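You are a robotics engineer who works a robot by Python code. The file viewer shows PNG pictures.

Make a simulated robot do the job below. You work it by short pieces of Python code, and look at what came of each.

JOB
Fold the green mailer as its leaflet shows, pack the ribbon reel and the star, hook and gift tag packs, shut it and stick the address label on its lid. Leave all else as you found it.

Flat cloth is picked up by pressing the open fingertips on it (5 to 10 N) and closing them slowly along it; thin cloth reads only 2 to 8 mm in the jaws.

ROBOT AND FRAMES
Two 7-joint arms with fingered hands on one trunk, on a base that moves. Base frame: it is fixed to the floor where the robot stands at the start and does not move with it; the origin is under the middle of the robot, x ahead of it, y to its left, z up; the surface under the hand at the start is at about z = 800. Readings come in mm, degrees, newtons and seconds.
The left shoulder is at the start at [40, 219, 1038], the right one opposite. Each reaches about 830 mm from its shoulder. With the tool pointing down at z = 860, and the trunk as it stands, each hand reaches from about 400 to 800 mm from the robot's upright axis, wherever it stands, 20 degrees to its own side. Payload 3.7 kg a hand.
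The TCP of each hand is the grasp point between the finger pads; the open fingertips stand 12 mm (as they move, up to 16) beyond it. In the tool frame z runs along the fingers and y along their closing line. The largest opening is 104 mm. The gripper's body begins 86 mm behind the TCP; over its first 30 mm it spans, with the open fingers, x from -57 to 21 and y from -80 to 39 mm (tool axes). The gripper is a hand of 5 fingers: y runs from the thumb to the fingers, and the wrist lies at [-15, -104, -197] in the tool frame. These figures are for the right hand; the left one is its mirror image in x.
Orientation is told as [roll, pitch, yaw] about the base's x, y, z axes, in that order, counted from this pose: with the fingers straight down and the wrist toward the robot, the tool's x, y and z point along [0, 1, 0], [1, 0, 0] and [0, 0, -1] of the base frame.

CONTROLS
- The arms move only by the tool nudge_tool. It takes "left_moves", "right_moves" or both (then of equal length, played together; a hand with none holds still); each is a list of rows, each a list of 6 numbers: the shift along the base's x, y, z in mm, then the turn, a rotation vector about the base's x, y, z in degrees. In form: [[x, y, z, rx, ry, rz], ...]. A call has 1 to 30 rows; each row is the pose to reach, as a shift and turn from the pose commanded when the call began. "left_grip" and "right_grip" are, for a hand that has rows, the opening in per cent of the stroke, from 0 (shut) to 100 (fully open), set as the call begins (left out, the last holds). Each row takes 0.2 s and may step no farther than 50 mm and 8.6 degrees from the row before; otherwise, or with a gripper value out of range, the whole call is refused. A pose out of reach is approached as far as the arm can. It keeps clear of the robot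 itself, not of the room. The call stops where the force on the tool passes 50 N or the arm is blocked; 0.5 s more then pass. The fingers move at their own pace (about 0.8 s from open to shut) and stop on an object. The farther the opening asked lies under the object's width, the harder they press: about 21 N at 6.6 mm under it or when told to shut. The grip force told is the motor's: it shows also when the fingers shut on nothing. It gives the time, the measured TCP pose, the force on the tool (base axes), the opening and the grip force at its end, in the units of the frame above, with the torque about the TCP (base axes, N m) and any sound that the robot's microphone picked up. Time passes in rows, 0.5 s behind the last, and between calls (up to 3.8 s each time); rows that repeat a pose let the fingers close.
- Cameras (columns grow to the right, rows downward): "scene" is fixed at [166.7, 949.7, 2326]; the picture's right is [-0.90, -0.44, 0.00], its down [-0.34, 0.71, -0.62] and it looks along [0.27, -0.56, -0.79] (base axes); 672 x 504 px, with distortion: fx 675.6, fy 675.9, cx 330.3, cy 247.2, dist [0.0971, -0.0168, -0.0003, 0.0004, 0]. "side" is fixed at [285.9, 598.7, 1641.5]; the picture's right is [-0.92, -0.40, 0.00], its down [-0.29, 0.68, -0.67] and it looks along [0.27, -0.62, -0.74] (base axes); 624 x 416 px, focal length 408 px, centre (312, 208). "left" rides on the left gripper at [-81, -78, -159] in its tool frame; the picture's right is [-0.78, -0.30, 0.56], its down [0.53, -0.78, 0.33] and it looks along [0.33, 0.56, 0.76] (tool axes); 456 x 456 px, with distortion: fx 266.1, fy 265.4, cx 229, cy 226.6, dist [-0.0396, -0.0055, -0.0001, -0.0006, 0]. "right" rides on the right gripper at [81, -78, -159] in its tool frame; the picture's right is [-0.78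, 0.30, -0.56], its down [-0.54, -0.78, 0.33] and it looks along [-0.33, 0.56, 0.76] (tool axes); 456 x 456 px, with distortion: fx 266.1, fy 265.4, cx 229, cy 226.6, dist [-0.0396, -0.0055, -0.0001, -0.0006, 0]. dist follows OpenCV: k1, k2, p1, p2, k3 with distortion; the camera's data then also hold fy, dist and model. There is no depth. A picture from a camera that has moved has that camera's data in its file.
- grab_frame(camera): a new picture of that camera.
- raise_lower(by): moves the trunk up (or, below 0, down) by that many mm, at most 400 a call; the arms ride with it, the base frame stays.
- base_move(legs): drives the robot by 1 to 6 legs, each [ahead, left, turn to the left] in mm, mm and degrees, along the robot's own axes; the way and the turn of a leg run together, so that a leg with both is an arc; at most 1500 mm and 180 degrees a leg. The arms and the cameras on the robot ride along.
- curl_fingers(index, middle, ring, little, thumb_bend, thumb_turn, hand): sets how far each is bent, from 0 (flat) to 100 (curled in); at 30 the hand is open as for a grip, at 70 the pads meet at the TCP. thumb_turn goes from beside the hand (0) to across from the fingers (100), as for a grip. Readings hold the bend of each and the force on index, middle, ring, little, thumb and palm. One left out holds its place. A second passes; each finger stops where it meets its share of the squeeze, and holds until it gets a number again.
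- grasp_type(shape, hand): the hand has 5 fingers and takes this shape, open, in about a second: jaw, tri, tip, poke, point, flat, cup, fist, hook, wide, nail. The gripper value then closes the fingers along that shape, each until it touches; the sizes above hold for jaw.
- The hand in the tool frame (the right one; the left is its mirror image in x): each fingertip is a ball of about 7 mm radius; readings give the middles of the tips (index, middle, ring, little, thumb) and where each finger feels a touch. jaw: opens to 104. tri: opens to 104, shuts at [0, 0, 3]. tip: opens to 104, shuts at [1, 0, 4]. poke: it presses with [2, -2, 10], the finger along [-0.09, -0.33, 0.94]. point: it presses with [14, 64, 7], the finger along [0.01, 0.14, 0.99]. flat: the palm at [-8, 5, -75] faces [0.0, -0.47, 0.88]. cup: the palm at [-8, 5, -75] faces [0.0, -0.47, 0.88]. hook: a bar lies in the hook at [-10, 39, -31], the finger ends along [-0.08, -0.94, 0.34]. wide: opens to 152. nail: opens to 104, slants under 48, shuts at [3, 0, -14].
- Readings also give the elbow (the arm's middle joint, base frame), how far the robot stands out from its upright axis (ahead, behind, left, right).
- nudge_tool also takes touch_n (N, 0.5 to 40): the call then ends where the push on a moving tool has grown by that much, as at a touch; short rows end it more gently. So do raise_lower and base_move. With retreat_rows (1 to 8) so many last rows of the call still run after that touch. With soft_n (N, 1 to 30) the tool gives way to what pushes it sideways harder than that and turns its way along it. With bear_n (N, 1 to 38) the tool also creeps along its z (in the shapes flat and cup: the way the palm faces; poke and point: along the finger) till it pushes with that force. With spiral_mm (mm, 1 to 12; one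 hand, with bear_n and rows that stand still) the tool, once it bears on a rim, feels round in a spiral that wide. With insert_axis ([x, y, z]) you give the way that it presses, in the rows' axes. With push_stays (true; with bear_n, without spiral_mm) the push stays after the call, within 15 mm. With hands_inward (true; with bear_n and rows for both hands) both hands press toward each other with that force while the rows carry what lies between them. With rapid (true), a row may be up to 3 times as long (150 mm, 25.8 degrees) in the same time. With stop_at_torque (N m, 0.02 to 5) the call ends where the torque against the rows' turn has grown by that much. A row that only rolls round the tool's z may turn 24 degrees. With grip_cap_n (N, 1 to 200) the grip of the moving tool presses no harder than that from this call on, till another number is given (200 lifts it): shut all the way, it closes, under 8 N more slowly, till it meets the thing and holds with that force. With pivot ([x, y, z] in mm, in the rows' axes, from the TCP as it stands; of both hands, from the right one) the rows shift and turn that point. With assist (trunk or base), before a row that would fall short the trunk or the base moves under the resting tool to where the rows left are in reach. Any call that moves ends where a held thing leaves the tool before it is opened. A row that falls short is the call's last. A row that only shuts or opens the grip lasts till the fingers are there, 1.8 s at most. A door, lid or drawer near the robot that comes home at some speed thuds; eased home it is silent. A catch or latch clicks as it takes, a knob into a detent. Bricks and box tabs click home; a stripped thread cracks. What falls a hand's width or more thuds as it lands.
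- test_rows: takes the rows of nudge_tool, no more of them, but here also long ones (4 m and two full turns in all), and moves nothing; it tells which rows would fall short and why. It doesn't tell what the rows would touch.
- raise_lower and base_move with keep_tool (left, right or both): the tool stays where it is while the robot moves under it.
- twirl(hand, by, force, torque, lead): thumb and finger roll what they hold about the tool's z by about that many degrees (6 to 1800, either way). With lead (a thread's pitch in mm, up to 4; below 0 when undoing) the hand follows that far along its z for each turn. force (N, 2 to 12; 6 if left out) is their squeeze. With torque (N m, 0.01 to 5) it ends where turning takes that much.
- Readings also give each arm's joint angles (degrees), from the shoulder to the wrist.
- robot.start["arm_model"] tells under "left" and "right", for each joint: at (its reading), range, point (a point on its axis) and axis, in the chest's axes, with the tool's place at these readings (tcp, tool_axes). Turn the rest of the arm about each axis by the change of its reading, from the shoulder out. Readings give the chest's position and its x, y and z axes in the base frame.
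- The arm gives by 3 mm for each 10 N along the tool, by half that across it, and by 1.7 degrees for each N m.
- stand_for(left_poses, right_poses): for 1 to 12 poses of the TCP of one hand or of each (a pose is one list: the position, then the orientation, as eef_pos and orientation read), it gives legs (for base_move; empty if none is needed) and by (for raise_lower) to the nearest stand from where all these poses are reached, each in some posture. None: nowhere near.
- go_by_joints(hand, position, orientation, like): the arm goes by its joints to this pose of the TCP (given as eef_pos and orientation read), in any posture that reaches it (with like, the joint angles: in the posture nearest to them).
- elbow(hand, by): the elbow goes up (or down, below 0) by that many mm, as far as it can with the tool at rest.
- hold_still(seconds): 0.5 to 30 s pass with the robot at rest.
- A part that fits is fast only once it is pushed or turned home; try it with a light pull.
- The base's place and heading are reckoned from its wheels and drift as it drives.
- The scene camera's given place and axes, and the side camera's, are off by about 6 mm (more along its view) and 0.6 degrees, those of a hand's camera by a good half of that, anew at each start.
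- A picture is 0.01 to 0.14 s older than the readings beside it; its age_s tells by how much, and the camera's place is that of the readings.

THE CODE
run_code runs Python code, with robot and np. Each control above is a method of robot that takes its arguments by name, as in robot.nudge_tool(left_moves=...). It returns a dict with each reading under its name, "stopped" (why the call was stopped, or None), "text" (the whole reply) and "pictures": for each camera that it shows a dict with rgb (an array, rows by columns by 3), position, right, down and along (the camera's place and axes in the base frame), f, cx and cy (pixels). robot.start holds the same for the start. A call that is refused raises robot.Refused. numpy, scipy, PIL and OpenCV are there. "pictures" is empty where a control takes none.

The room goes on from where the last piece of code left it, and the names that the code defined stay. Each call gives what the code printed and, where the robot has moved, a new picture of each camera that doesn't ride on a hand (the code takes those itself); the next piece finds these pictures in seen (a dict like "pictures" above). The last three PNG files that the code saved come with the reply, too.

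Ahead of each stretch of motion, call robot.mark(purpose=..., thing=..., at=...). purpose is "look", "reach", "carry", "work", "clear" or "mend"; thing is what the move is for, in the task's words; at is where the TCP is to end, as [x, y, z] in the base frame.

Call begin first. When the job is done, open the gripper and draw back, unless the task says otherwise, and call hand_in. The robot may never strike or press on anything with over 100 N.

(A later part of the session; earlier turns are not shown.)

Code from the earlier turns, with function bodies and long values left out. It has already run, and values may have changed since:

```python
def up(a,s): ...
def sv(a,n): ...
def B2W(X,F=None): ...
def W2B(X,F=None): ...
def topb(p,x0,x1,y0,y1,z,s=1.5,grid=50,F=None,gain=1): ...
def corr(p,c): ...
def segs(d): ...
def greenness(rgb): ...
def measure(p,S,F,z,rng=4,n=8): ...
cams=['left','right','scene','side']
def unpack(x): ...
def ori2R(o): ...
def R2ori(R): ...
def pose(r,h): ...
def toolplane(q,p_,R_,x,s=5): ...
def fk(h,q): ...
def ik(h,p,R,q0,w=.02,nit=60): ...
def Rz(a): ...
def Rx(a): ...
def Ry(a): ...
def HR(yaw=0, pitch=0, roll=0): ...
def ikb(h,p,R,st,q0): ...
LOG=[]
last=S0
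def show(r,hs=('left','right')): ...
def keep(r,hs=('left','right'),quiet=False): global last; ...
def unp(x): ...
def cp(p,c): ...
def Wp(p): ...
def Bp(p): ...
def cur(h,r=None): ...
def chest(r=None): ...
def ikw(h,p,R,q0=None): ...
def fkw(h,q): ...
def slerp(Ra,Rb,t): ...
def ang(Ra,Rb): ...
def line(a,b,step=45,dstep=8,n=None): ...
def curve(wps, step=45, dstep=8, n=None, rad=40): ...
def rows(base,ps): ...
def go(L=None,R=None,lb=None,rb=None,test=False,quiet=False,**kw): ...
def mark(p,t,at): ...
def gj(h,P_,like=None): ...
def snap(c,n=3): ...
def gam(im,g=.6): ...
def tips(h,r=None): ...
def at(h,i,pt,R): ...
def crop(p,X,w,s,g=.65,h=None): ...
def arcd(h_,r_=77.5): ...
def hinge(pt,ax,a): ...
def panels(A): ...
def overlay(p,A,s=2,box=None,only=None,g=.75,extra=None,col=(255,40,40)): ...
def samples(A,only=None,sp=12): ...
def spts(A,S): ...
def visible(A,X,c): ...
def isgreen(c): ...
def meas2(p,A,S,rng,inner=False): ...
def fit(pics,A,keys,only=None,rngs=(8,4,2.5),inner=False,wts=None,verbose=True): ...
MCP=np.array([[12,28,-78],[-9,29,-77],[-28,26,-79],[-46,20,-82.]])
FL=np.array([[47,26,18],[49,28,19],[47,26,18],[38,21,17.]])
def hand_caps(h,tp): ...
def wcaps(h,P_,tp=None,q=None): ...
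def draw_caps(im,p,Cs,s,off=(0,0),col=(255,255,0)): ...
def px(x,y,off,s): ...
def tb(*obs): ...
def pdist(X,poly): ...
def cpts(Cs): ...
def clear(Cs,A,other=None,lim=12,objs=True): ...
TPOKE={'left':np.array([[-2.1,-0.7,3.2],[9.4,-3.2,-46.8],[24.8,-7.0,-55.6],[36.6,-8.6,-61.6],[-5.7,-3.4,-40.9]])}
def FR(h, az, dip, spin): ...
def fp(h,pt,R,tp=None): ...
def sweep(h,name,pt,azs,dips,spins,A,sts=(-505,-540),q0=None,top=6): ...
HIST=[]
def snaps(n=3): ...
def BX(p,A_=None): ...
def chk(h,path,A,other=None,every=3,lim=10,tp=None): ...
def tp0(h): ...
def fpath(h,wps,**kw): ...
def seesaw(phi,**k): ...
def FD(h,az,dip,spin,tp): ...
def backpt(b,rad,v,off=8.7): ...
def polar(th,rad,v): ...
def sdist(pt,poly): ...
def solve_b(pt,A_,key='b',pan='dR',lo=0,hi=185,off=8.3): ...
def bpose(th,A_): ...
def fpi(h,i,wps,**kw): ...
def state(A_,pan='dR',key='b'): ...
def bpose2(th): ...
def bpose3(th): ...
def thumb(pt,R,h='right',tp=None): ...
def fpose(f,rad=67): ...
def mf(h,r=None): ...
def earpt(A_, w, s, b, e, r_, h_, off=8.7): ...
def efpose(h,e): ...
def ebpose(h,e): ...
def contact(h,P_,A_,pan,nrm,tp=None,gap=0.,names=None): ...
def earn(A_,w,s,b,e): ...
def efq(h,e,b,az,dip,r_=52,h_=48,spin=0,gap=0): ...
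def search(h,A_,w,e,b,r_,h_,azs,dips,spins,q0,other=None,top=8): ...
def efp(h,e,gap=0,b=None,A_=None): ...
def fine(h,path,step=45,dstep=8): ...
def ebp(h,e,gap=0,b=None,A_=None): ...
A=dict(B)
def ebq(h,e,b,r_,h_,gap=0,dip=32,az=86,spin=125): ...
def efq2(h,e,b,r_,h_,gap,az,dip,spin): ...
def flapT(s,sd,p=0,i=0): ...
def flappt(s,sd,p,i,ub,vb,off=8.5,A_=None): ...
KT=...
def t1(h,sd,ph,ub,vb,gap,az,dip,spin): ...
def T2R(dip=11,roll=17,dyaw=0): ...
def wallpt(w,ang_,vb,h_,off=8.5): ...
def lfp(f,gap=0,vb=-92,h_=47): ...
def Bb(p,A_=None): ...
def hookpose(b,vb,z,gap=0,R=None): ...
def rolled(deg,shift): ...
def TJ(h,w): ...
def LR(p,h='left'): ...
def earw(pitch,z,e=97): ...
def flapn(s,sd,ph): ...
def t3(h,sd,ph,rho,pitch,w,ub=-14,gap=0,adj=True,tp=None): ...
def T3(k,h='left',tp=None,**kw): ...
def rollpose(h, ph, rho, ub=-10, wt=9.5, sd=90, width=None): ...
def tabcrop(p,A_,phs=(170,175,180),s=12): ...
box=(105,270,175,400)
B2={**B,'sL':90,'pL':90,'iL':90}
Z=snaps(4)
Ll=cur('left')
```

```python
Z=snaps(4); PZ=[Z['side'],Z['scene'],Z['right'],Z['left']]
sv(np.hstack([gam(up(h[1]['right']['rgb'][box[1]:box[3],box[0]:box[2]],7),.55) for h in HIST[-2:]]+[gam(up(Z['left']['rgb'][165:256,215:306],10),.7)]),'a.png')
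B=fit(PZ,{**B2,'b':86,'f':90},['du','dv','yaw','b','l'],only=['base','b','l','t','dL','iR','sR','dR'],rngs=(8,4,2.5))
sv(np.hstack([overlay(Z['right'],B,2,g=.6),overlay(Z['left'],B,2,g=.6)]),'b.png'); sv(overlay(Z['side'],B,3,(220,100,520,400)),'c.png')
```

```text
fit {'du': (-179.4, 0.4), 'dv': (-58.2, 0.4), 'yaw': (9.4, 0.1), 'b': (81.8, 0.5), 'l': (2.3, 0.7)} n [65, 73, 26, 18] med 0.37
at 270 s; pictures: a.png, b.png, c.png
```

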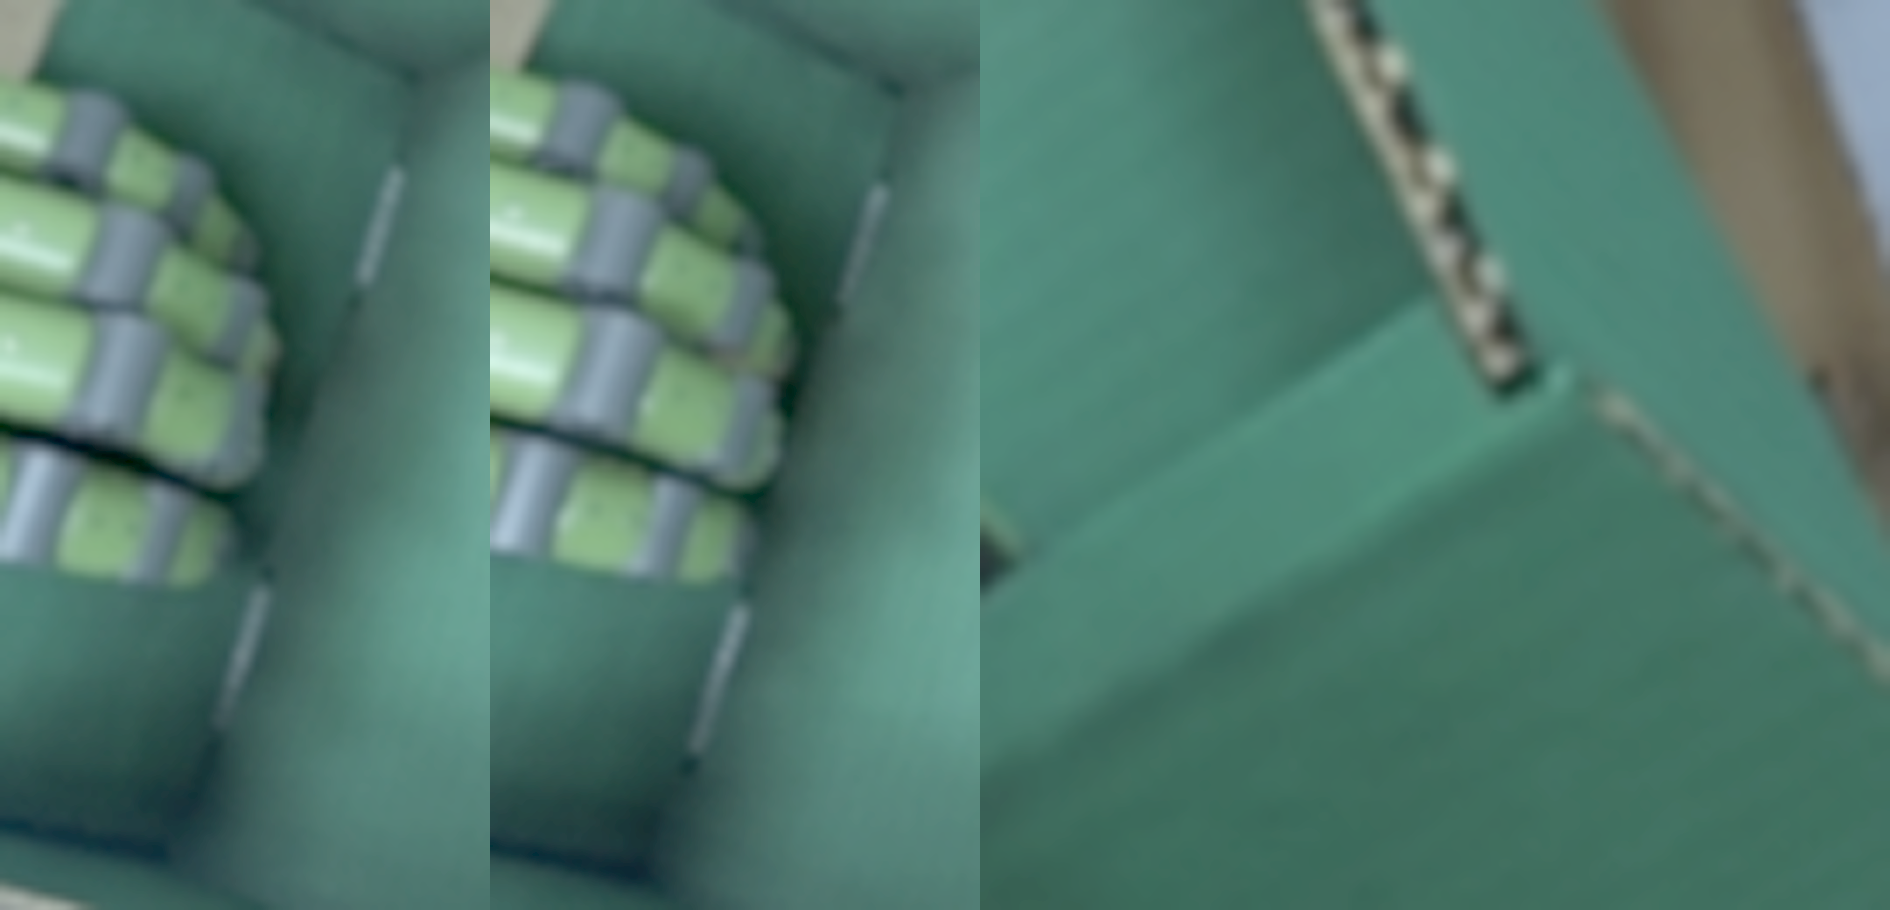

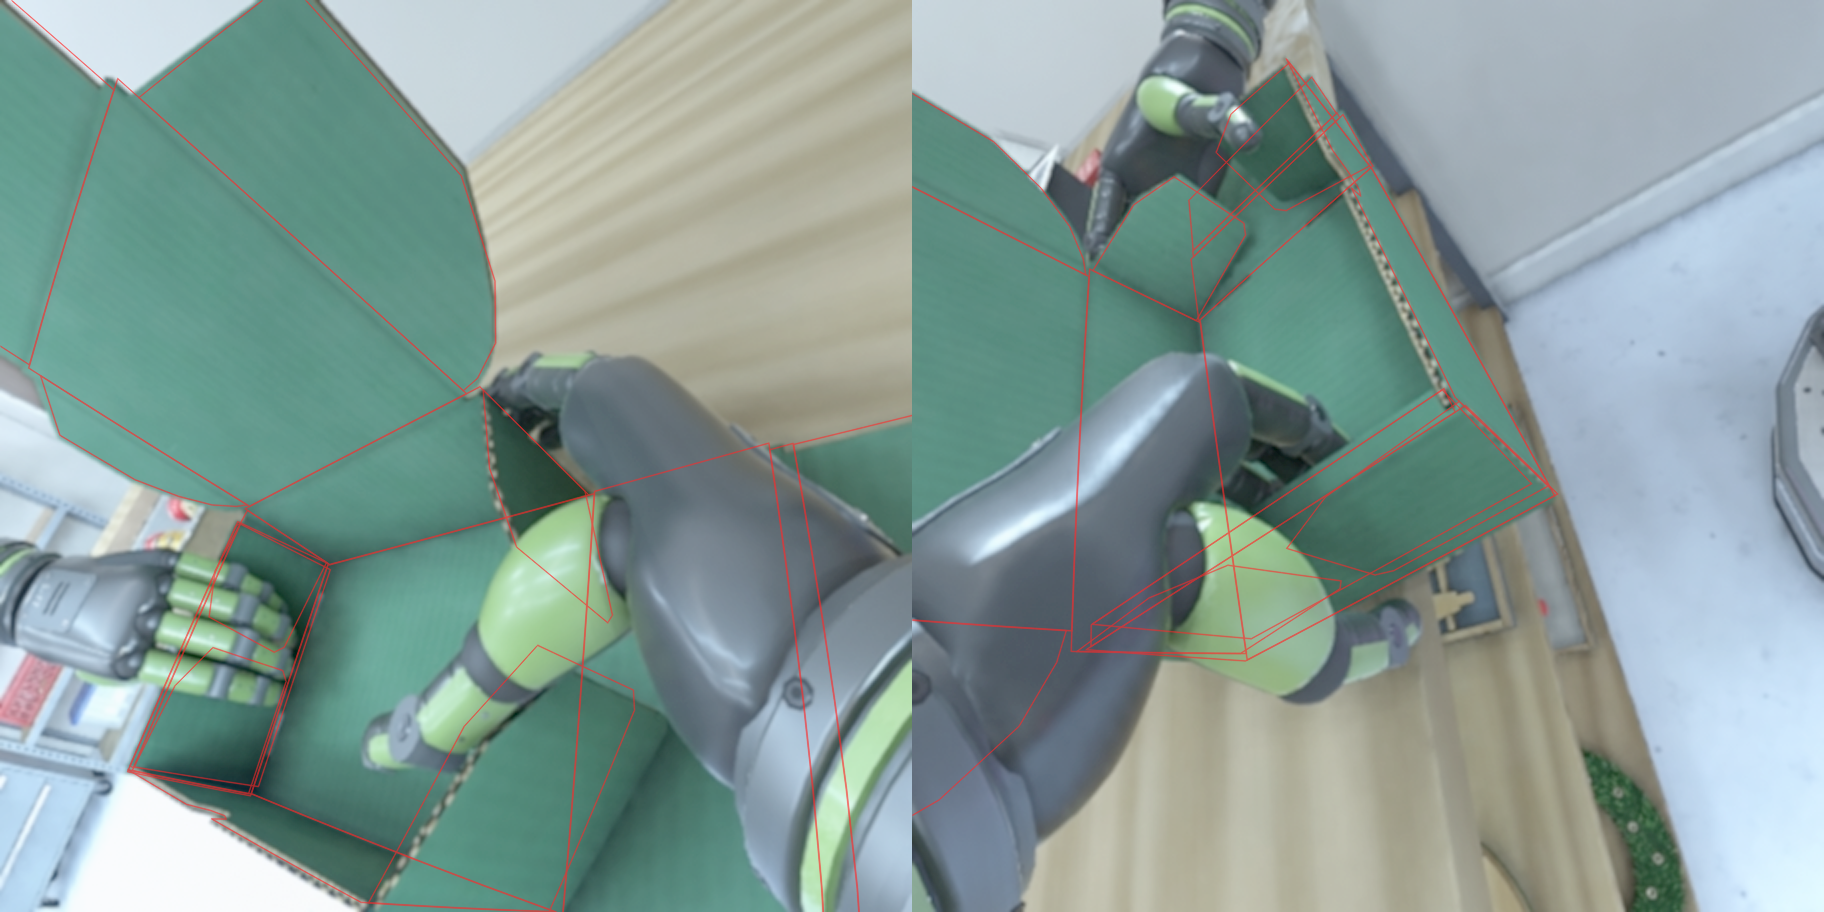

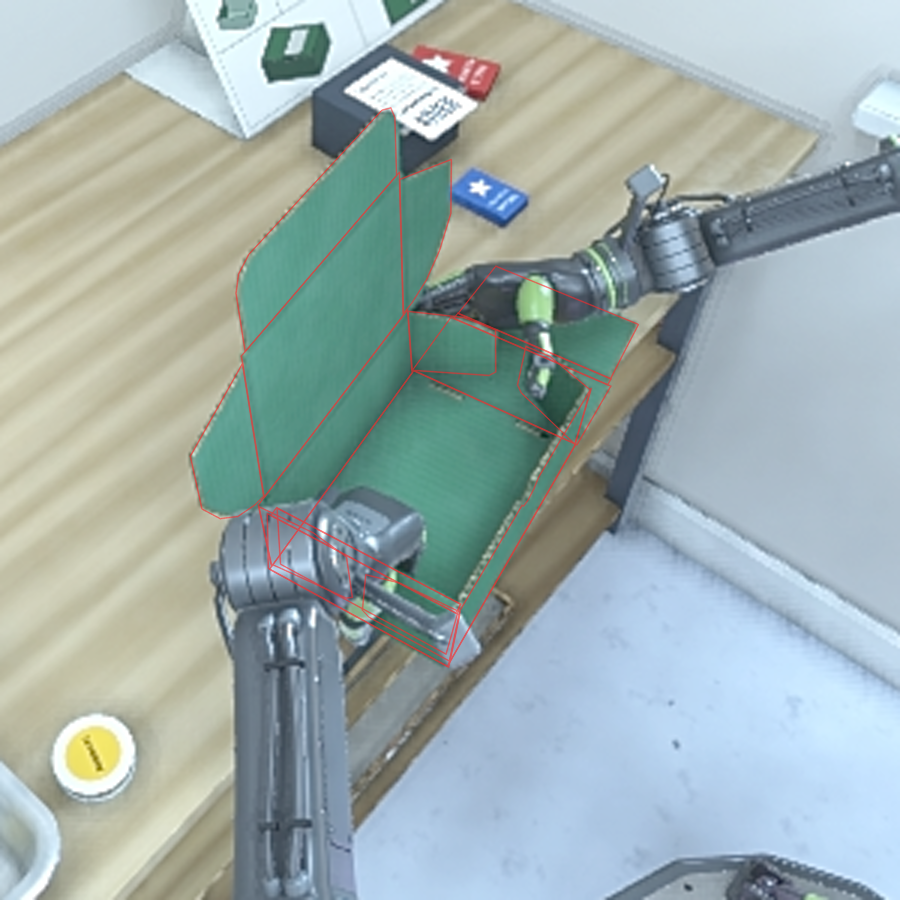

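```python
import inspect
print(cur('left'),cur('right'))
print(last['left_joint angles'],last['right_joint angles'])
print(last['text'])
```

```text
(array([-214.69965505,   54.32804757,   26.        ]), array([[ 0.98252943,  0.18602956,  0.00537787],
       [ 0.18607454, -0.98248834, -0.00963951],
       [ 0.00349046,  0.01047178, -0.99993908]])) (array([-133.63596252, -154.43470713,   62.8       ]), array([[ 0.09319499,  0.98674231, -0.1328695 ],
       [ 0.16502847,  0.1162955 ,  0.97940847],
       [ 0.98187591, -0.11320321, -0.15200242]]))
[59.4, 42.0, -58.5, 97.2, 88.9, -69.8, -33.9] [79.8, 46.9, -112.4, 81.6, 33.7, 29.3, 134.4]
t: 269.7
left_eef_pos: [406.8, 149.0, 826.0]
left_orientation: [0.2, -0.6, -97.3]
left_ft_force: [0.1, 0.2, 0.0]
left_ft_torque: [0.03, 0.0, 0.0]
left_gripper_width: 33.3
left_gripper_force: 0.1
left_shape: jaw
left_bend: [57.0, 57.0, 57.0, 58.0, 57.0, 100.0]
left_finger forces: [0.0, 0.1, 0.0, 0.0, 0.0, 0.0]
left_fingertips: [[-6.0, 23.6, 3.0], [10.9, 23.7, 3.2], [28.1, 24.0, 0.0], [42.9, 26.4, -13.2], [0.6, -26.1, 3.2]]
left_joint angles: [59.4, 42.0, -58.5, 97.2, 88.9, -69.8, -33.9]
left_elbow: [296.3, 507.7, 971.4]
right_eef_pos: [419.3, -74.6, 862.8]
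right_orientation: [81.2, 6.5, -11.3]
right_ft_force: [-0.3, -0.5, 0.1]
right_ft_torque: [0.03, -0.03, 0.01]
right_gripper_width: 122.1
right_gripper_force: 0.1
right_shape: wide
right_bend: [25.0, 25.0, 23.0, 22.0, 0.0, 99.0]
right_finger forces: [0.1, 0.0, 0.1, 0.0, 0.0, 0.0]
right_fingertips: [[6.3, 68.4, -2.6], [-11.2, 69.0, -2.2], [-26.9, 69.6, -6.0], [-42.9, 62.7, -22.8], [0.2, -68.5, -4.0]]
right_joint angles: [79.8, 46.9, -112.4, 81.6, 33.7, 29.3, 134.4]
right_elbow: [35.3, -307.0, 1039.4]
left joints allow a turn about the tool's z of: [150.0, -180.0]
trunk travel left (down, up): [-326.0, 145.0]
robot x, y, heading: [-83.5, 190.6, -18.4]
stands out: [645.0, 386.0, 496.0, 512.0]
chest position: [-78.8, 190.2, 1089.1]
chest axes: [[0.9494, -0.314, -0.0023], [0.314, 0.9494, 0.0002], [0.0021, -0.0009, 1.0]]
stopped in row 3 (right hand): the held thing left the tool; the commanded pose is now the measured one
at 270 s; pictures: none, as the robot has not moved
```

```python
A.update(B); A.update(efR=58)
Z=snaps(3)
print(cams)
sv(np.hstack([overlay(Z['side'],A,3,(170,150,450,400))]),'a.png')
sv(np.hstack([gam(up(Z['left']['rgb'],2),.7),gam(up(Z['right']['rgb'],2),.7)]),'b.png')
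sv(np.hstack([up(Z['scene']['rgb'],2)]),'c.png')
```

```text
['left', 'right', 'scene', 'side']
at 270 s; pictures: a.png, b.png, c.png
```

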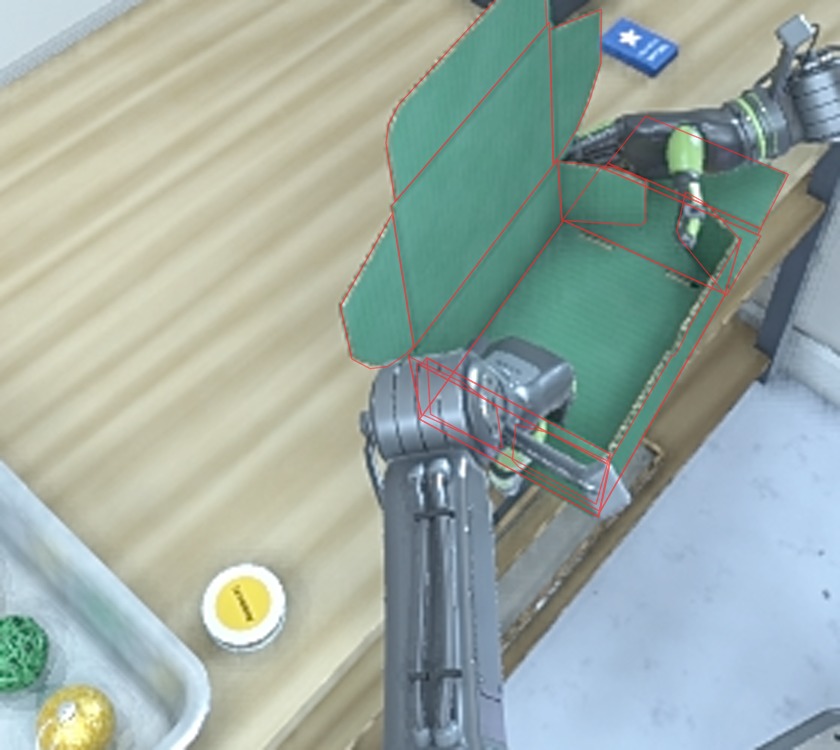

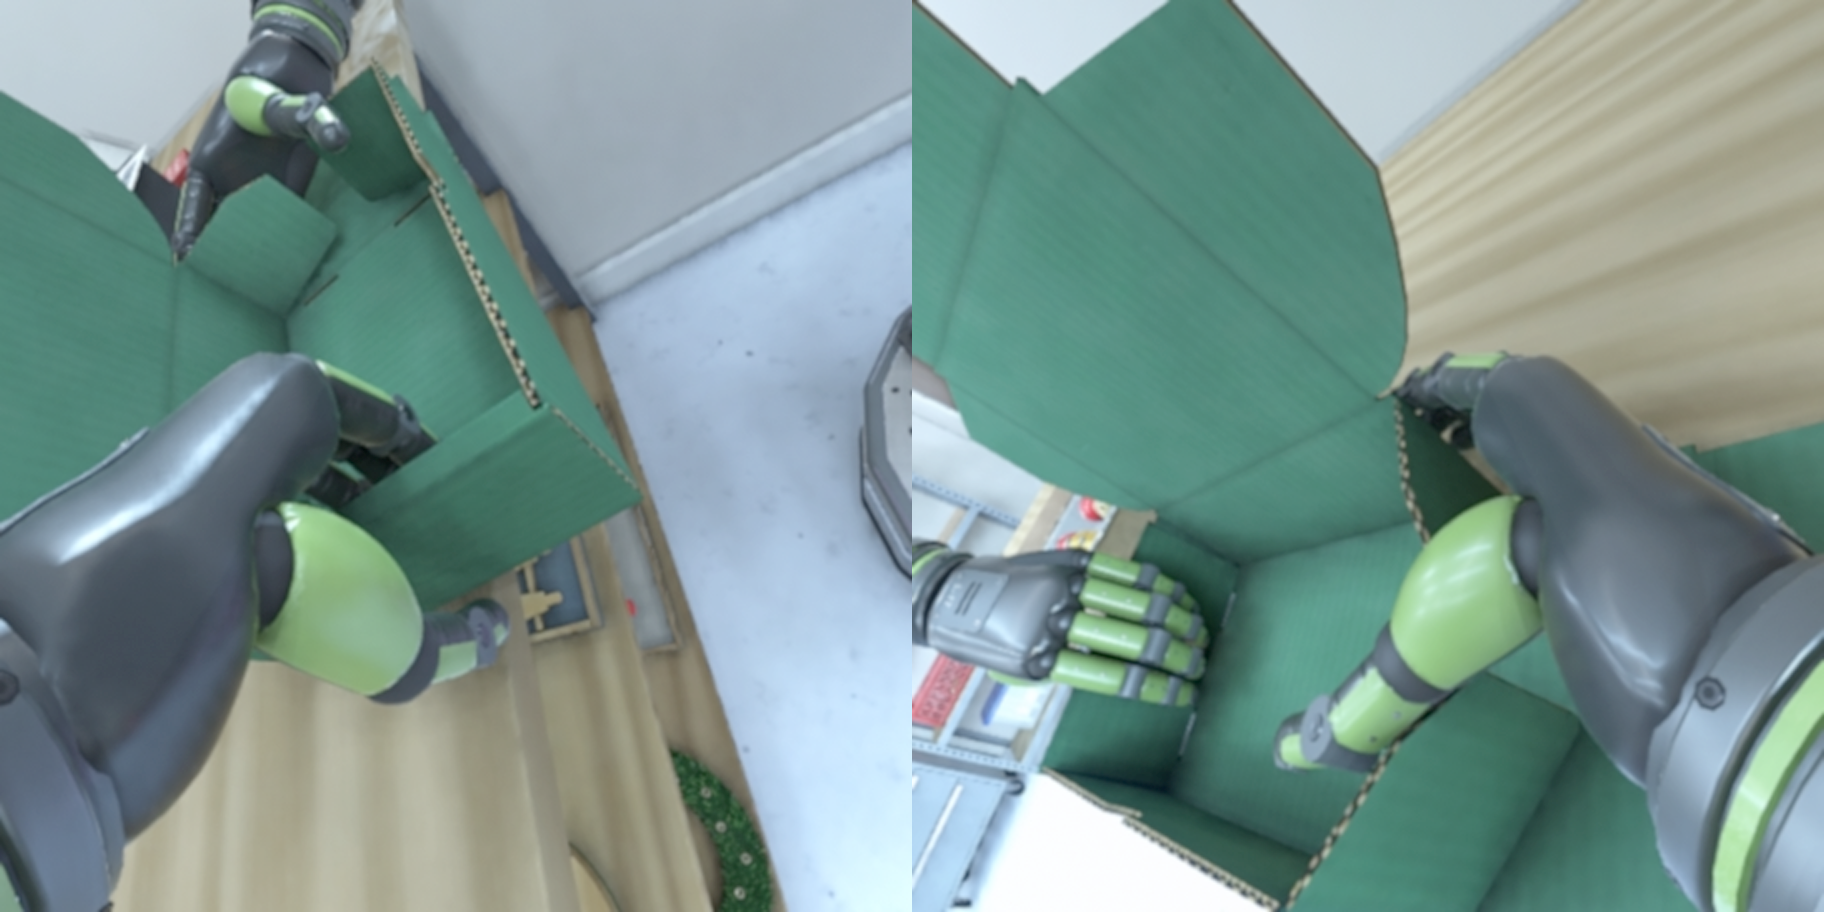

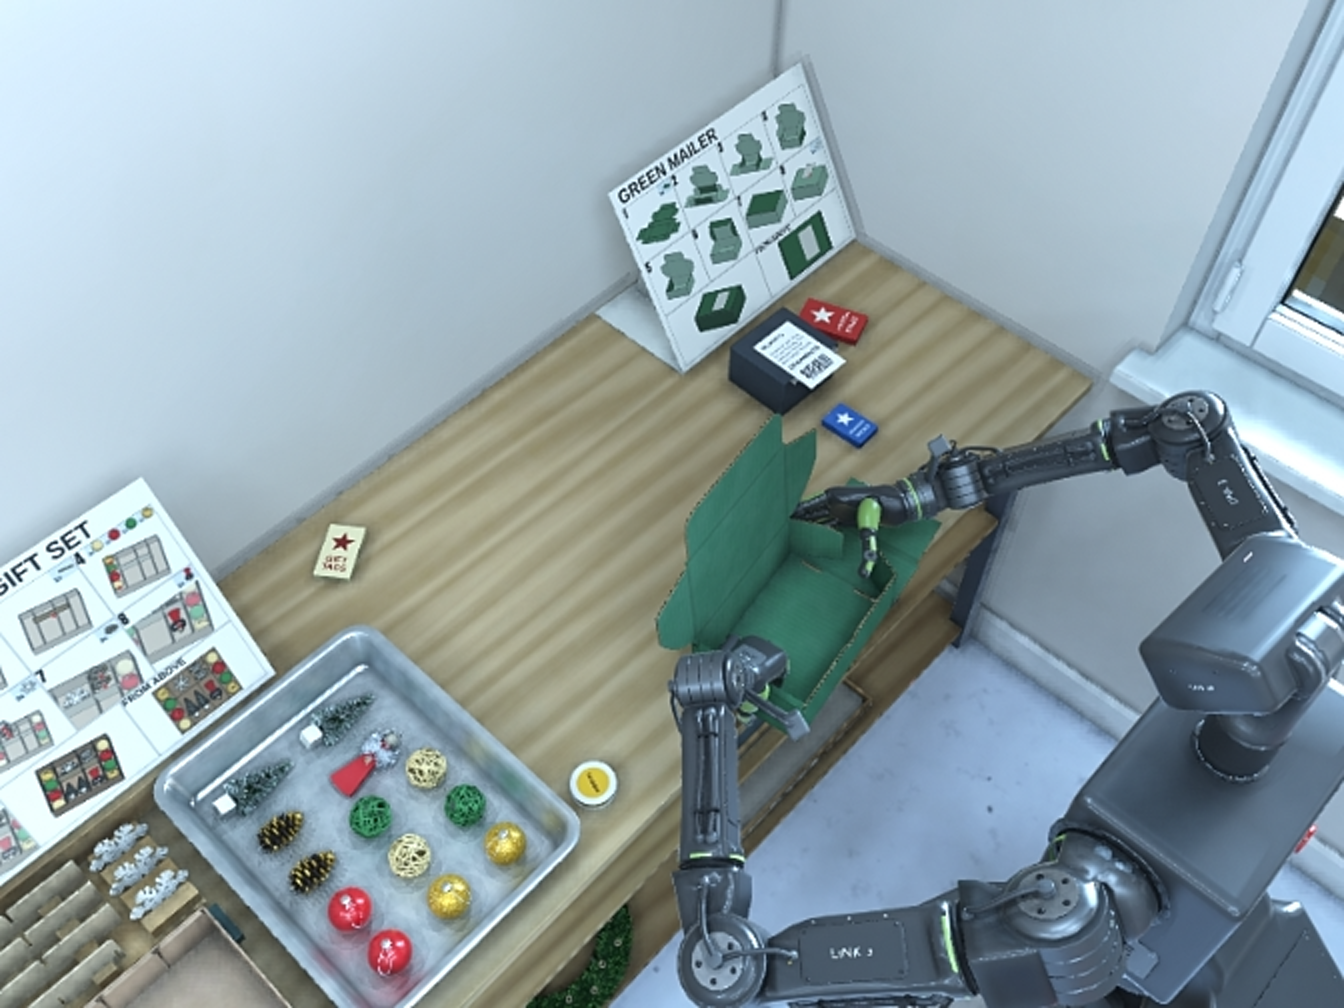

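```python
print(MCP,FL)
print(TJ('left',104).round(1))
A0=dict(A)
A1={**A,'du':-172,'dv':-58,'yaw':-2}
pR,RR=cur('right');pL,RL=cur('left')
w=[(pR,RR),(pR+[0,-14,12],RR),(pR+[-6,-90,30],RR)]
chk('right',curve(w,step=12,rad=8),A,every=1,lim=8)
A=dict(A1)
def holdL(ub,vtip,pitch,zth=10.2,w=104):
    tp=TJ('left',w);R=LR(pitch,'left')
    p=BX([ub,vtip,0])-R@np.array([0,tp[1,1],tp[1,2]]); p[2]=zth-(R@tp[4])[2]
    return (p,R)
def earang(P_,tp,n):
    X,r,nm=cpts([c for c in wcaps('left',P_,tp) if c[0][0] in 'imrlp'])
    for e in np.arange(150,40,-.5):
        d=pdist(X,panels({**A,n:e})[n])-r-1.5
        if d.min()<=0: j=d.argmin(); return e,nm[j],Bb(X[j]).round().tolist()
tp=TJ('left',104)
for pitch in (3,8,14):
    for ub,vt in[(-24,-175),(-24,-160),(-22,-145),(-18,-130),(-14,-115),(-14,-105)]:
        P_=holdL(ub,vt,pitch,13)
        X,r,nm=cpts(wcaps('left',P_,tp)); vb=np.array([Bb(x)[1] for x in X])-r
        print(pitch,ub,vt,earang(P_,tp,'efR'),earang(P_,tp,'ebR'),'out',vb.min().round(1))
A=dict(A0)
```

```text
[[ 12.  28. -78.]
 [ -9.  29. -77.]
 [-28.  26. -79.]
 [-46.  20. -82.]] [[45.  25.  17.6]
 [49.  28.  19. ]
 [47.  26.  18. ]
 [38.  21.  17. ]]
[[ -6.  59.   3.]
 [ 11.  59.   4.]
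 [ 28.  60.   0.]
 [ 43.  57. -19.]
 [ -0. -60.   2.]]
r 0 [-134. -163.   70.] e0 m35 [80, 48, -112, 81, 31, 30, 137] {'i3-b': 0.3, 'i3-ebR': 0.3, 'm3-b': 2.0, 'm3-ebR': 2.0, 't2-efR': 2.4, 'r3-b': 4.1, 'r3-ebR': 4.1}
r 1 [-134. -172.   75.] e0 m33 [81, 49, -113, 81, 30, 31, 139] {'i3-b': 1.0, 'i3-ebR': 1.0, 'm3-b': 3.3, 'm3-ebR': 3.3, 'i3-dR': 3.7, 't2-efR': 4.4, 'i2-dR': 5.5}
r 2 [-135. -182.   78.] e0 m32 [82, 50, -113, 81, 29, 32, 140] {'i3-dR': 4.5, 't3-efR': 5.7, 'i2-dR': 7.2}
r 3 [-136. -192.   80.] e0 m31 [82, 51, -113, 81, 28, 33, 141] {'i3-dR': 6.5, 't3-efR': 7.0}
r 4 [-136. -203.   83.] e0 m29 [83, 52, -113, 80, 26, 35, 143] {}
r 5 [-137. -213.   85.] e0 m28 [83, 53, -113, 80, 25, 36, 144] {}
r 6 [-138. -224.   88.] e0 m27 [83, 54, -113, 80, 24, 37, 145] {}
r 7 [-139. -234.   90.] e0 m26 [83, 55, -113, 79, 22, 39, 146] {}
r 8 [-140. -244.   93.] e0 m24 [84, 56, -113, 78, 21, 40, 148] {}
3 -24 -175 (np.float64(59.5), 'i1', [-34.0, -153.0, 76.0]) (np.float64(62.0), 'l1', [20.0, -160.0, 76.0]) out -189.2
3 -24 -160 (np.float64(77.0), 'i1', [-34.0, -138.0, 76.0]) (np.float64(76.0), 'l1', [21.0, -141.0, 79.0]) out -174.2
3 -22 -145 (np.float64(96.0), 'i1', [-33.0, -120.0, 80.0]) (np.float64(90.5), 'l1', [23.0, -123.0, 82.0]) out -159.2
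3 -18 -130 (np.float64(112.0), 'i1', [-28.0, -108.0, 76.0]) (np.float64(105.5), 'l1', [27.0, -108.0, 82.0]) out -144.2
3 -14 -115 (np.float64(122.0), 'i1', [-24.0, -95.0, 72.0]) (np.float64(119.0), 'l1', [31.0, -93.0, 82.0]) out -129.2
3 -14 -105 (np.float64(129.0), 'i1', [-24.0, -85.0, 72.0]) (np.float64(125.5), 'l1', [31.0, -86.0, 79.0]) out -119.2
8 -24 -175 (np.float64(58.5), 'i1', [-34.0, -153.0, 76.0]) (np.float64(61.5), 'l2', [20.0, -161.0, 74.0]) out -187.6
8 -24 -160 (np.float64(76.5), 'i1', [-34.0, -136.0, 80.0]) (np.float64(74.0), 'l2', [20.0, -144.0, 77.0]) out -172.6
8 -22 -145 (np.float64(95.5), 'i1', [-32.0, -121.0, 80.0]) (np.float64(87.5), 'l2', [22.0, -129.0, 77.0]) out -157.6
8 -18 -130 (np.float64(110.5), 'i1', [-28.0, -108.0, 76.0]) (np.float64(102.0), 'l2', [26.0, -112.0, 81.0]) out -142.6
8 -14 -115 (np.float64(120.5), 'i1', [-23.0, -96.0, 72.0]) (np.float64(116.5), 'l2', [30.0, -99.0, 77.0]) out -127.6
8 -14 -105 (np.float64(127.5), 'i1', [-23.0, -86.0, 72.0]) (np.float64(123.5), 'l2', [30.0, -89.0, 77.0]) out -117.6
14 -24 -175 (np.float64(55.0), 'i2', [-32.0, -159.0, 71.0]) (np.float64(57.5), 'l3', [19.0, -164.0, 71.0]) out -185.6
14 -24 -160 (np.float64(72.5), 'i1', [-33.0, -140.0, 78.0]) (np.float64(71.5), 'l3', [19.0, -148.0, 74.0]) out -170.6
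14 -22 -145 (np.float64(91.0), 'i1', [-31.0, -125.0, 78.0]) (np.float64(85.0), 'l2', [22.0, -132.0, 78.0]) out -155.6
14 -18 -130 (np.float64(107.0), 'i1', [-27.0, -110.0, 78.0]) (np.float64(100.0), 'l2', [26.0, -114.0, 81.0]) out -140.6
14 -14 -115 (np.float64(117.0), 'i2', [-23.0, -97.0, 75.0]) (np.float64(114.0), 'l2', [30.0, -99.0, 81.0]) out -125.6
14 -14 -105 (np.float64(124.5), 'i2', [-22.0, -89.0, 71.0]) (np.float64(121.5), 'l2', [30.0, -92.0, 78.0]) out -115.6
at 270 s; pictures: none, as the robot has not moved
```

```python
A=dict(A1)
for w_,pitch in ((56,6),(64,4),(72,3),(72,8),(82,4)):
    tp=TJ('left',w_)
    for ub,vt in[(-26,-175),(-24,-155),(-20,-130),(-17,-115),(-15,-100)]:
        P_=holdL(ub,vt,pitch,13,w_)
        X,r,nm=cpts(wcaps('left',P_,tp)); vb=np.array([Bb(x)[1] for x in X])-r
        print(w_,pitch,ub,vt,earang(P_,tp,'efR'),earang(P_,tp,'ebR'),'out',vb.min().round(1),(P_[0]+tp@P_[1].T)[:,2].round())
A=dict(A0)
for r in LOG[-40:]:
    print(round(r['t'],1),r['left_shape'],r['left_gripper_width'],np.round(Bp(r['left_eef_pos'])),r['right_shape'],np.round(Bp(r['right_eef_pos'])),r['right_ft_force'],r['right_joint angles'])
```

```text
'i1', [-30.0, -125.0, 75.0]) (np.float64(90.0), 'l1', [24.0, -126.0, 80.0]) out -151.5 [18. 18. 22. 39. 13.]
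56 6 -17 -115 (np.float64(109.0), 'i1', [-27.0, -110.0, 75.0]) (np.float64(104.5), 'l1', [27.0, -111.0, 80.0]) out -136.5 [18. 18. 22. 39. 13.]
56 6 -15 -100 (np.float64(121.5), 'i1', [-25.0, -95.0, 75.0]) (np.float64(118.0), 'l1', [29.0, -96.0, 80.0]) out -121.5 [18. 18. 22. 39. 13.]
64 4 -26 -175 (np.float64(46.0), 'i1', [-36.0, -171.0, 68.0]) None out -195.9 [17. 16. 20. 37. 13.]
64 4 -24 -155 (np.float64(66.5), 'm3', [-13.0, -155.0, 16.0]) (np.float64(68.0), 'l2', [20.0, -154.0, 70.0]) out -175.9 [17. 16. 20. 37. 13.]
64 4 -20 -130 (np.float64(95.5), 'i1', [-30.0, -122.0, 78.0]) (np.float64(91.5), 'l1', [25.0, -123.0, 82.0]) out -150.9 [17. 16. 20. 37. 13.]
64 4 -17 -115 (np.float64(111.0), 'i1', [-27.0, -107.0, 78.0]) (np.float64(106.0), 'l1', [28.0, -108.0, 82.0]) out -135.9 [17. 16. 20. 37. 13.]
64 4 -15 -100 (np.float64(123.0), 'i1', [-25.0, -94.0, 73.0]) (np.float64(119.0), 'l1', [30.0, -96.0, 78.0]) out -120.9 [17. 16. 20. 37. 13.]
72 3 -26 -175 (np.float64(47.5), 'i1', [-36.0, -169.0, 67.0]) None out -194.2 [16. 15. 19. 37. 13.]
72 3 -24 -155 (np.float64(67.5), 'i1', [-34.0, -145.0, 76.0]) (np.float64(70.5), 'l1', [21.0, -149.0, 78.0]) out -174.2 [16. 15. 19. 37. 13.]
72 3 -20 -130 (np.float64(98.5), 'i1', [-30.0, -120.0, 76.0]) (np.float64(94.0), 'l1', [25.0, -121.0, 81.0]) out -149.2 [16. 15. 19. 37. 13.]
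72 3 -17 -115 (np.float64(113.5), 'i1', [-27.0, -105.0, 76.0]) (np.float64(108.0), 'l1', [28.0, -106.0, 81.0]) out -134.2 [16. 15. 19. 37. 13.]
72 3 -15 -100 (np.float64(125.0), 'i1', [-25.0, -92.0, 72.0]) (np.float64(120.5), 'l1', [30.0, -94.0, 78.0]) out -119.2 [16. 15. 19. 37. 13.]
72 8 -26 -175 (np.float64(49.0), 'i1', [-35.0, -167.0, 70.0]) None out -191.4 [23. 23. 27. 44. 13.]
72 8 -24 -155 (np.float64(70.0), 'i1', [-34.0, -142.0, 79.0]) (np.float64(72.0), 'l2', [20.0, -149.0, 73.0]) out -171.4 [23. 23. 27. 44. 13.]
72 8 -20 -130 (np.float64(100.5), 'i1', [-30.0, -117.0, 79.0]) (np.float64(93.5), 'l2', [24.0, -123.0, 77.0]) out -146.4 [23. 23. 27. 44. 13.]
72 8 -17 -115 (np.float64(115.0), 'i1', [-27.0, -105.0, 74.0]) (np.float64(107.5), 'l2', [27.0, -108.0, 77.0]) out -131.4 [23. 23. 27. 44. 13.]
72 8 -15 -100 (np.float64(125.5), 'i1', [-25.0, -90.0, 74.0]) (np.float64(120.5), 'l2', [29.0, -93.0, 77.0]) out -116.4 [23. 23. 27. 44. 13.]
82 4 -26 -175 (np.float64(50.5), 'i1', [-36.0, -165.0, 69.0]) None out -191.6 [18. 17. 21. 39. 13.]
82 4 -24 -155 (np.float64(72.5), 'i1', [-34.0, -140.0, 78.0]) (np.float64(73.0), 'l1', [21.0, -144.0, 80.0]) out -171.6 [18. 17. 21. 39. 13.]
82 4 -20 -130 (np.float64(103.5), 'i1', [-30.0, -115.0, 78.0]) (np.float64(96.5), 'l1', [25.0, -119.0, 80.0]) out -146.6 [18. 17. 21. 39. 13.]
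82 4 -17 -115 (np.float64(117.0), 'i1', [-27.0, -102.0, 74.0]) (np.float64(111.0), 'l1', [28.0, -104.0, 80.0]) out -131.6 [18. 17. 21. 39. 13.]
82 4 -15 -100 (np.float64(127.5), 'i1', [-25.0, -87.0, 74.0]) (np.float64(122.5), 'l1', [30.0, -89.0, 80.0]) out -116.6 [18. 17. 21. 39. 13.]
186.8 poke 0.0 [-166.  -22.   11.] poke [ -92. -138.   58.] [-0.8, -0.9, 0.7] [91.1, 38.8, -108.8, 100.1, 39.0, -43.1, 147.7]
192.0 poke 0.0 [-84. 177.  38.] poke [-163.  -57.   18.] [0.8, 0.0, 0.0] [95.2, 21.7, -126.3, 69.4, 2.8, 43.1, 78.3]
193.3 poke 0.0 [-84. 177.  38.] poke [-162.  -57.   11.] [-3.7, -0.1, 15.0] [93.3, 21.1, -125.6, 67.2, 2.9, 44.2, 77.3]
197.1 poke 0.0 [-122.   33.   53.] poke [-162.  -57.   11.] [-2.7, -1.3, 14.0] [93.6, 21.2, -125.7, 67.5, 2.9, 44.1, 77.6]
200.8 poke 0.0 [-303.  101.   24.] poke [-161.  -56.   10.] [-0.9, -0.8, 13.2] [93.4, 21.0, -125.6, 67.1, 2.9, 44.2, 77.5]
203.4 poke 0.0 [-218.   80.   38.] poke [-162.  -57.   11.] [-3.0, -2.0, 13.2] [93.6, 21.1, -125.7, 67.4, 2.9, 44.2, 77.6]
206.2 poke 0.0 [-224.   83.   42.] poke [-162.  -56.   11.] [-2.6, -2.2, 14.1] [93.6, 21.1, -125.6, 67.3, 2.9, 44.2, 77.6]
211.9 poke 0.0 [-261.  188.  -19.] poke [-165.  -53.   13.] [-4.6, 0.9, 15.2] [93.6, 20.9, -125.7, 67.5, 2.9, 44.0, 77.8]
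215.0 poke 0.0 [-233.   60.  142.] poke [-165.  -54.   13.] [-3.2, 1.3, 14.8] [93.7, 21.0, -125.8, 67.6, 2.9, 44.1, 77.9]
216.7 poke 0.0 [-221.   11.  132.] poke [-165.  -54.   12.] [-3.8, 1.9, 13.6] [93.7, 20.9, -125.8, 67.5, 2.9, 44.0, 77.9]
217.9 poke 0.0 [-214.  -10.  114.] poke [-164.  -54.   12.] [-4.3, 1.9, 12.8] [93.8, 20.9, -125.8, 67.6, 2.9, 44.0, 78.0]
223.4 poke 0.0 [-272. -164.   40.] poke [ -88. -216.   77.] [0.0, 0.2, 0.9] [92.6, 42.2, -129.2, 67.4, 28.6, 39.8, 157.3]
224.7 poke 0.0 [-272. -164.   40.] fingers [ -88. -217.   77.] [1.2, 0.5, -0.3] [92.6, 42.2, -129.2, 67.4, 28.6, 39.8, 157.3]
226.0 poke 0.0 [-265. -164.   41.] fingers [ -85. -206.   75.] [0.8, 0.7, -0.1] [91.8, 41.4, -128.3, 67.7, 29.5, 38.3, 157.1]
226.9 poke 0.0 [-265. -164.   41.] fingers [ -85. -206.   75.] [0.5, -0.3, -0.5] [91.8, 41.3, -128.3, 67.6, 29.5, 38.3, 157.1]
227.9 poke 0.0 [-265. -164.   41.] fingers [ -85. -206.   75.] [-0.2, -0.8, -0.1] [91.8, 41.3, -128.3, 67.6, 29.5, 38.3, 157.1]
228.8 poke 0.0 [-265. -164.   41.] fingers [ -77. -217.   77.] [-0.3, -0.1, 0.6] [89.4, 40.6, -126.4, 62.1, 29.7, 43.6, 155.2]
229.7 poke 0.0 [-264. -164.   41.] wide [ -77. -217.   77.] [0.6, 0.0, -0.8] [89.4, 40.6, -126.4, 62.1, 29.7, 43.5, 155.3]
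230.8 poke 0.0 [-265. -164.   41.] wide [ -75. -202.   78.] [0.0, 0.0, 0.3] [88.7, 39.9, -124.9, 63.5, 30.7, 40.8, 154.0]
233.1 poke 0.0 [-245. -162.   49.] wide [-130. -153.   75.] [2.2, -1.6, 0.9] [87.2, 45.9, -119.2, 83.3, 33.1, 26.8, 144.8]
235.1 poke 0.0 [-240. -163.   48.] wide [-136. -155.   70.] [3.1, -0.3, 3.5] [81.8, 47.2, -113.8, 82.7, 33.4, 28.5, 136.6]
236.3 poke 0.0 [-241. -161.   49.] wide [-137. -157.   70.] [3.5, -2.7, 6.2] [81.2, 47.3, -113.3, 82.6, 33.4, 28.7, 135.7]
239.6 poke 0.0 [-209.  154.   78.] wide [-135. -153.   69.] [2.5, -1.7, 7.3] [81.4, 47.4, -113.4, 82.8, 33.3, 28.6, 135.9]
240.5 jaw 95.8 [-208.  154.   77.] wide [-136. -153.   69.] [2.5, -1.4, 9.5] [81.4, 47.3, -113.4, 82.8, 33.4, 28.6, 135.9]
243.3 jaw 58.1 [-200.   73.   47.] wide [-137. -155.   69.] [1.0, -2.2, 5.2] [81.1, 47.6, -112.9, 83.1, 33.5, 28.4, 135.4]
246.3 jaw 9.9 [-209.  132.   54.] wide [-137. -155.   69.] [1.3, -1.1, 4.5] [81.1, 47.5, -113.0, 83.0, 33.5, 28.5, 135.4]
247.8 jaw 0.0 [-209.  132.   54.] wide [-137. -155.   69.] [2.0, -0.4, 5.7] [81.1, 47.5, -113.0, 83.0, 33.5, 28.5, 135.4]
249.9 jaw 0.0 [-204.   77.   44.] wide [-137. -155.   69.] [1.6, -0.9, 4.8] [81.1, 47.6, -113.0, 83.1, 33.5, 28.5, 135.4]
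250.9 jaw 0.0 [-208.  105.  113.] wide [-137. -153.   67.] [0.9, -0.4, 4.6] [80.8, 47.4, -112.9, 82.8, 33.6, 28.7, 135.2]
252.8 jaw 60.8 [-251.  232.   -5.] wide [-134. -153.   66.] [-0.2, -0.3, 5.7] [80.7, 47.0, -112.9, 82.2, 33.6, 28.7, 135.3]
255.1 jaw 61.4 [-231.  145.  106.] wide [-133. -153.   67.] [1.0, 0.7, 6.5] [80.6, 46.9, -112.9, 82.0, 33.6, 28.9, 135.3]
257.2 jaw 61.8 [-208.   35.   76.] wide [-134. -153.   67.] [-0.4, 0.3, 4.7] [80.6, 46.9, -112.9, 82.0, 33.6, 28.9, 135.4]
258.5 jaw 61.3 [-210.   32.   58.] wide [-132. -155.   66.] [1.6, -0.5, 3.5] [80.3, 47.0, -112.6, 81.9, 33.7, 29.0, 134.9]
259.6 jaw 49.2 [-212.   39.   43.] wide [-133. -155.   64.] [1.7, -0.5, 4.1] [80.3, 46.9, -112.8, 81.7, 33.5, 29.3, 135.1]
260.6 jaw 42.3 [-211.   44.   36.] wide [-133. -155.   64.] [1.7, 0.9, 3.9] [80.3, 46.9, -112.8, 81.7, 33.5, 29.3, 135.1]
263.4 jaw 21.4 [-213.   48.   30.] wide [-134. -155.   63.] [1.3, -1.0, 2.9] [80.3, 46.9, -112.7, 81.8, 33.6, 29.0, 135.0]
265.2 jaw 13.2 [-215.   54.   28.] wide [-134. -154.   64.] [-0.4, -0.9, 3.1] [80.2, 46.9, -112.7, 81.8, 33.6, 29.1, 134.9]
266.2 jaw 13.2 [-214.   53.   27.] wide [-134. -155.   65.] [0.7, -0.4, 1.9] [80.2, 46.9, -112.7, 81.7, 33.6, 29.2, 134.9]
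268.3 jaw 18.2 [-215.   56.   26.] wide [-134. -154.   64.] [0.8, 0.7, 3.1] [80.2, 46.9, -112.7, 81.8, 33.6, 29.1, 134.8]
269.7 jaw 33.3 [-215.   54.   26.] wide [-134. -154.   63.] [-0.3, -0.5, 0.1] [79.8, 46.9, -112.4, 81.6, 33.7, 29.3, 134.4]
at 270 s; pictures: none, as the robot has not moved
```

```python
A=dict(A1)
anc=fp('right',BX([-6,-252,10]),FR('right',A['yaw']+48,60,35))
pre=(anc[0]+[-8,-14,38],anc[1])
w=[(pR,RR),(pR+[0,-14,13],RR),(pR+[-6,-95,34],RR),pre]
p1=curve(w,step=30,rad=15)
chk('right',p1,A0,every=3,lim=8,tp=TPOKE['right'])
q=last['right_joint angles']
for P_ in p1+[anc]: q,e,m,_=ikw('right',*P_,q)
print('anc',q.round(),e,m,clear(wcaps('right',anc,TPOKE['right'],q),A))
K=[t1('right',*k) for k in KT]
path=curve([anc,(anc[0]+[-10,0,14],anc[1]),(K[0][0]+[-8,0,36],slerp(anc[1],K[0][1],.7)),K[0],K[1]],rad=12)+K[2:9]
tpL=TJ('left',72);HL=holdL(-15,-104,6,10,72)
for i,P_ in enumerate(path):
    q,e,m,_=ikw('right',*P_,q)
    j=i-(len(path)-7); s_=KT[2+j][0] if j>=0 else 0
    print(i,P_[0].round(),q.round().astype(int).tolist(),round(e),round(m),clear(wcaps('right',P_,TPOKE['right'],q),{**A,'sR':s_,'efR':118,'ebR':115},wcaps('left',HL,tpL),lim=8))
pL1=BX(Bb(pL,A0));RL1=LR(0.6)
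wl=[(pL1,RL1),(pL1+[0,-4,76],RL1),holdL(-26,-178,6,104,72),holdL(-26,-178,6,30,72),holdL(-18,-112,6,24,72),HL]
pl=curve(wl,step=35,rad=14)
chk('left',pl,A,other=[anc],every=2,lim=10,tp=tpL)
A=dict(A0)
```

```text
r 0 [-134. -178.   78.] e0 m32 [82, 50, -113, 81, 29, 32, 140] {'i2-ebR': -2.7, 'i3-ebR': -1.7, 'm2-ebR': 4.8, 'm3-ebR': 5.8}
r 3 [-144. -254.   93.] e0 m28 [84, 59, -112, 82, 19, 36, 144] {}
r 6 [-161. -279.   79.] e0 m44 [78, 70, -103, 96, 19, 18, 122] {}
r 9 [-178. -303.   64.] e0 m36 [33, 74, -54, 108, 43, 2, 69] {}
r 12 [-196. -327.   50.] e0 m28 [-8, 57, -8, 116, 25, -8, 49] {}
anc [ -5.  51. -13. 111.  22.  -6.  46.] 2.8563464471519893e-13 33.43947062373371 {'i3-iR': 0.3, 'i3-table': 3.0, 't2-iR': 3.7, 't3-iR': 5.5, 't2-table': 8.4, 't3-table': 10.2}
0 [-206. -313.   25.] [-12, 47, -6, 115, 22, -6, 47] 0 29 {}
1 [-219. -313.   24.] [-17, 41, -2, 116, 22, -4, 47] 0 28 {}
2 [-231. -313.   23.] [-20, 34, 1, 117, 22, -1, 47] 0 27 {}
3 [-242. -314.   22.] [-23, 28, 3, 118, 23, 2, 47] 0 26 {}
4 [-254. -314.   21.] [-26, 22, 5, 118, 25, 4, 47] 0 26 {}
5 [-266. -314.   20.] [-28, 17, 5, 118, 28, 7, 46] 0 26 {}
6 [-278. -314.   19.] [-30, 13, 5, 119, 33, 11, 43] 0 25 {}
7 [-286. -314.   15.] [-31, 11, 3, 118, 43, 15, 36] 0 26 {}
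8 [-287. -314.    6.] [-31, 13, -2, 115, 57, 24, 27] 0 29 {}
9 [-284. -314.   -5.] [-28, 19, -11, 112, 71, 37, 22] 0 32 {}
10 [-278. -314.  -16.] [-24, 22, -19, 109, 79, 47, 23] 0 35 {}
11 [-240. -316.  -18.] [-16, 21, -20, 104, 83, 47, 21] 0 40 {'i2-iR': 6.9}
12 [-240. -316.   -9.] [-16, 22, -20, 106, 85, 47, 19] 0 38 {'i2-iR': -2.1, 'i3-iR': -0.8, 'i1-iR': 6.3, 't2-iR': 7.2}
13 [-239. -313.   28.] [-17, 24, -18, 113, 90, 44, 10] 0 31 {'i3-iR': -1.7, 'i2-iR': -0.7, 't2-iR': 5.5, 't3-iR': 7.3}
14 [-238. -302.   64.] [-17, 27, -17, 120, 95, 40, 0] 0 24 {'i3-iR': -2.7, 'i2-iR': 1.1, 't2-iR': 4.4, 't3-iR': 6.2}
15 [-236. -282.   94.] [-15, 30, -19, 124, 102, 39, -9] 0 20 {'i3-iR': -2.8, 'i2-iR': 3.9, 't2-iR': 3.9, 't3-iR': 5.7}
16 [-233. -254.  118.] [-10, 37, -24, 128, 109, 41, -18] 0 16 {'i3-iR': -2.8, 't2-iR': 3.0, 't3-iR': 4.8, 'i2-iR': 6.6}
17 [-229. -222.  135.] [-2, 43, -32, 129, 113, 43, -24] 0 15 {'i3-iR': -2.8, 't2-iR': 3.0, 't3-iR': 4.8}
18 [-226. -186.  142.] [10, 49, -43, 129, 117, 43, -29] 0 15 {'i3-iR': -2.9, 't2-iR': 3.9, 't3-iR': 5.7}
l 0 [-184.   58.   59.] e0 m38 [70, 37, -64, 82, 101, -77, -52] {}
l 2 [-187.   27.  103.] e0 m37 [76, 34, -65, 83, 103, -78, -46] {}
l 4 [-191.  -39.  106.] e0 m40 [76, 26, -66, 82, 100, -75, -40] {}
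l 6 [-196. -105.  109.] e0 m41 [76, 18, -66, 79, 96, -72, -36] {}
l 8 [-201. -171.  112.] e0 m31 [77, 8, -68, 73, 94, -69, -33] {}
l 10 [-203. -191.   62.] e0 m28 [72, 5, -69, 70, 90, -65, -36] {}
l 12 [-195. -144.   35.] e0 m35 [68, 12, -67, 74, 90, -66, -40] {'r2-ebR': 0.9, 'l2-ebR': 1.8, 'r3-ebR': 1.9, 'l3-ebR': 2.8, 'i2-efR': 6.9, 'r1-ebR': 7.1, 'i3-efR': 7.9}
l 13 [-189. -118.   19.] e0 m38 [65, 15, -65, 74, 90, -67, -44] {'t3-base': 0.1, 't3-table': 2.8, 'm3-base': 6.9, 'i3-base': 7.6, 'm3-table': 9.6}
at 270 s; pictures: none, as the robot has not moved
```

```python
q=last['right_joint angles']
for P_ in p1+[anc]+path:
    q,e,m,pts=ikw('right',*P_,q); print(pts[3].round(),end=' ')
print()
A=dict(A0)
wd=curve([(pR,RR),(pR+[0,-14,13],RR),(pR+[-6,-95,34],RR)],step=28,rad=12)
mark('clear','green mailer, right end',wd[-1][0])
r=go(L=[cur('left')],R=wd,left_grip=0)
```

```text
[-437. -506.  251.] [-448. -517.  256.] [-459. -526.  260.] [-477. -540.  263.] [-494. -550.  264.] [-511. -559.  262.] [-528. -567.  258.] [-546. -573.  250.] [-565. -577.  237.] [-588. -577.  209.] [-615. -569.  172.] [-638. -556.  140.] [-659. -540.  114.] [-652. -521.   87.] [-680. -508.   74.] [-704. -482.   53.] [-726. -454.   37.] [-745. -426.   25.] [-762. -398.   17.] [-777. -371.   13.] [-790. -347.   12.] [-797. -334.   13.] [-794. -343.   13.] [-777. -372.   14.] [-755. -388.   11.] [-718. -385.   -1.] [-718. -389.    0.] [-722. -401.    6.] [-720. -414.   11.] [-708. -429.   17.] [-680. -458.   31.] [-644. -485.   51.] [-602. -505.   75.] 
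t 271.0 stopped: None
 l: p [-214.9   53.9   26.2] ypr [-79.3   0.6   0.2] F [-1.3 -1.3  0.5] T [ 0.02 -0.02 -0.02] jaw w 4.9 ff [0.9, 0.3, 1.0, 0.0, 1.9, 0.0] q [59, 42, -58, 97, 89, -70, -34]
 r: p [-140.  -249.4   96.2] ypr [ 6.7 -6.5 81.2] F [-1.1  0.4 -0.2] T [-0.04 -0.01  0.  ] wide w 122.1 ff [0.0, 0.0, 0.0, 0.0, 0.0, 0.1] q [88, 56, -120, 79, 26, 41, 145]
  | left joints allow a turn about the tool's z of: [150.0, -180.0]
  | right joints allow a turn about the tool's z of: [20.0, -70.0]
at 271 s; pictures: scene, side
```

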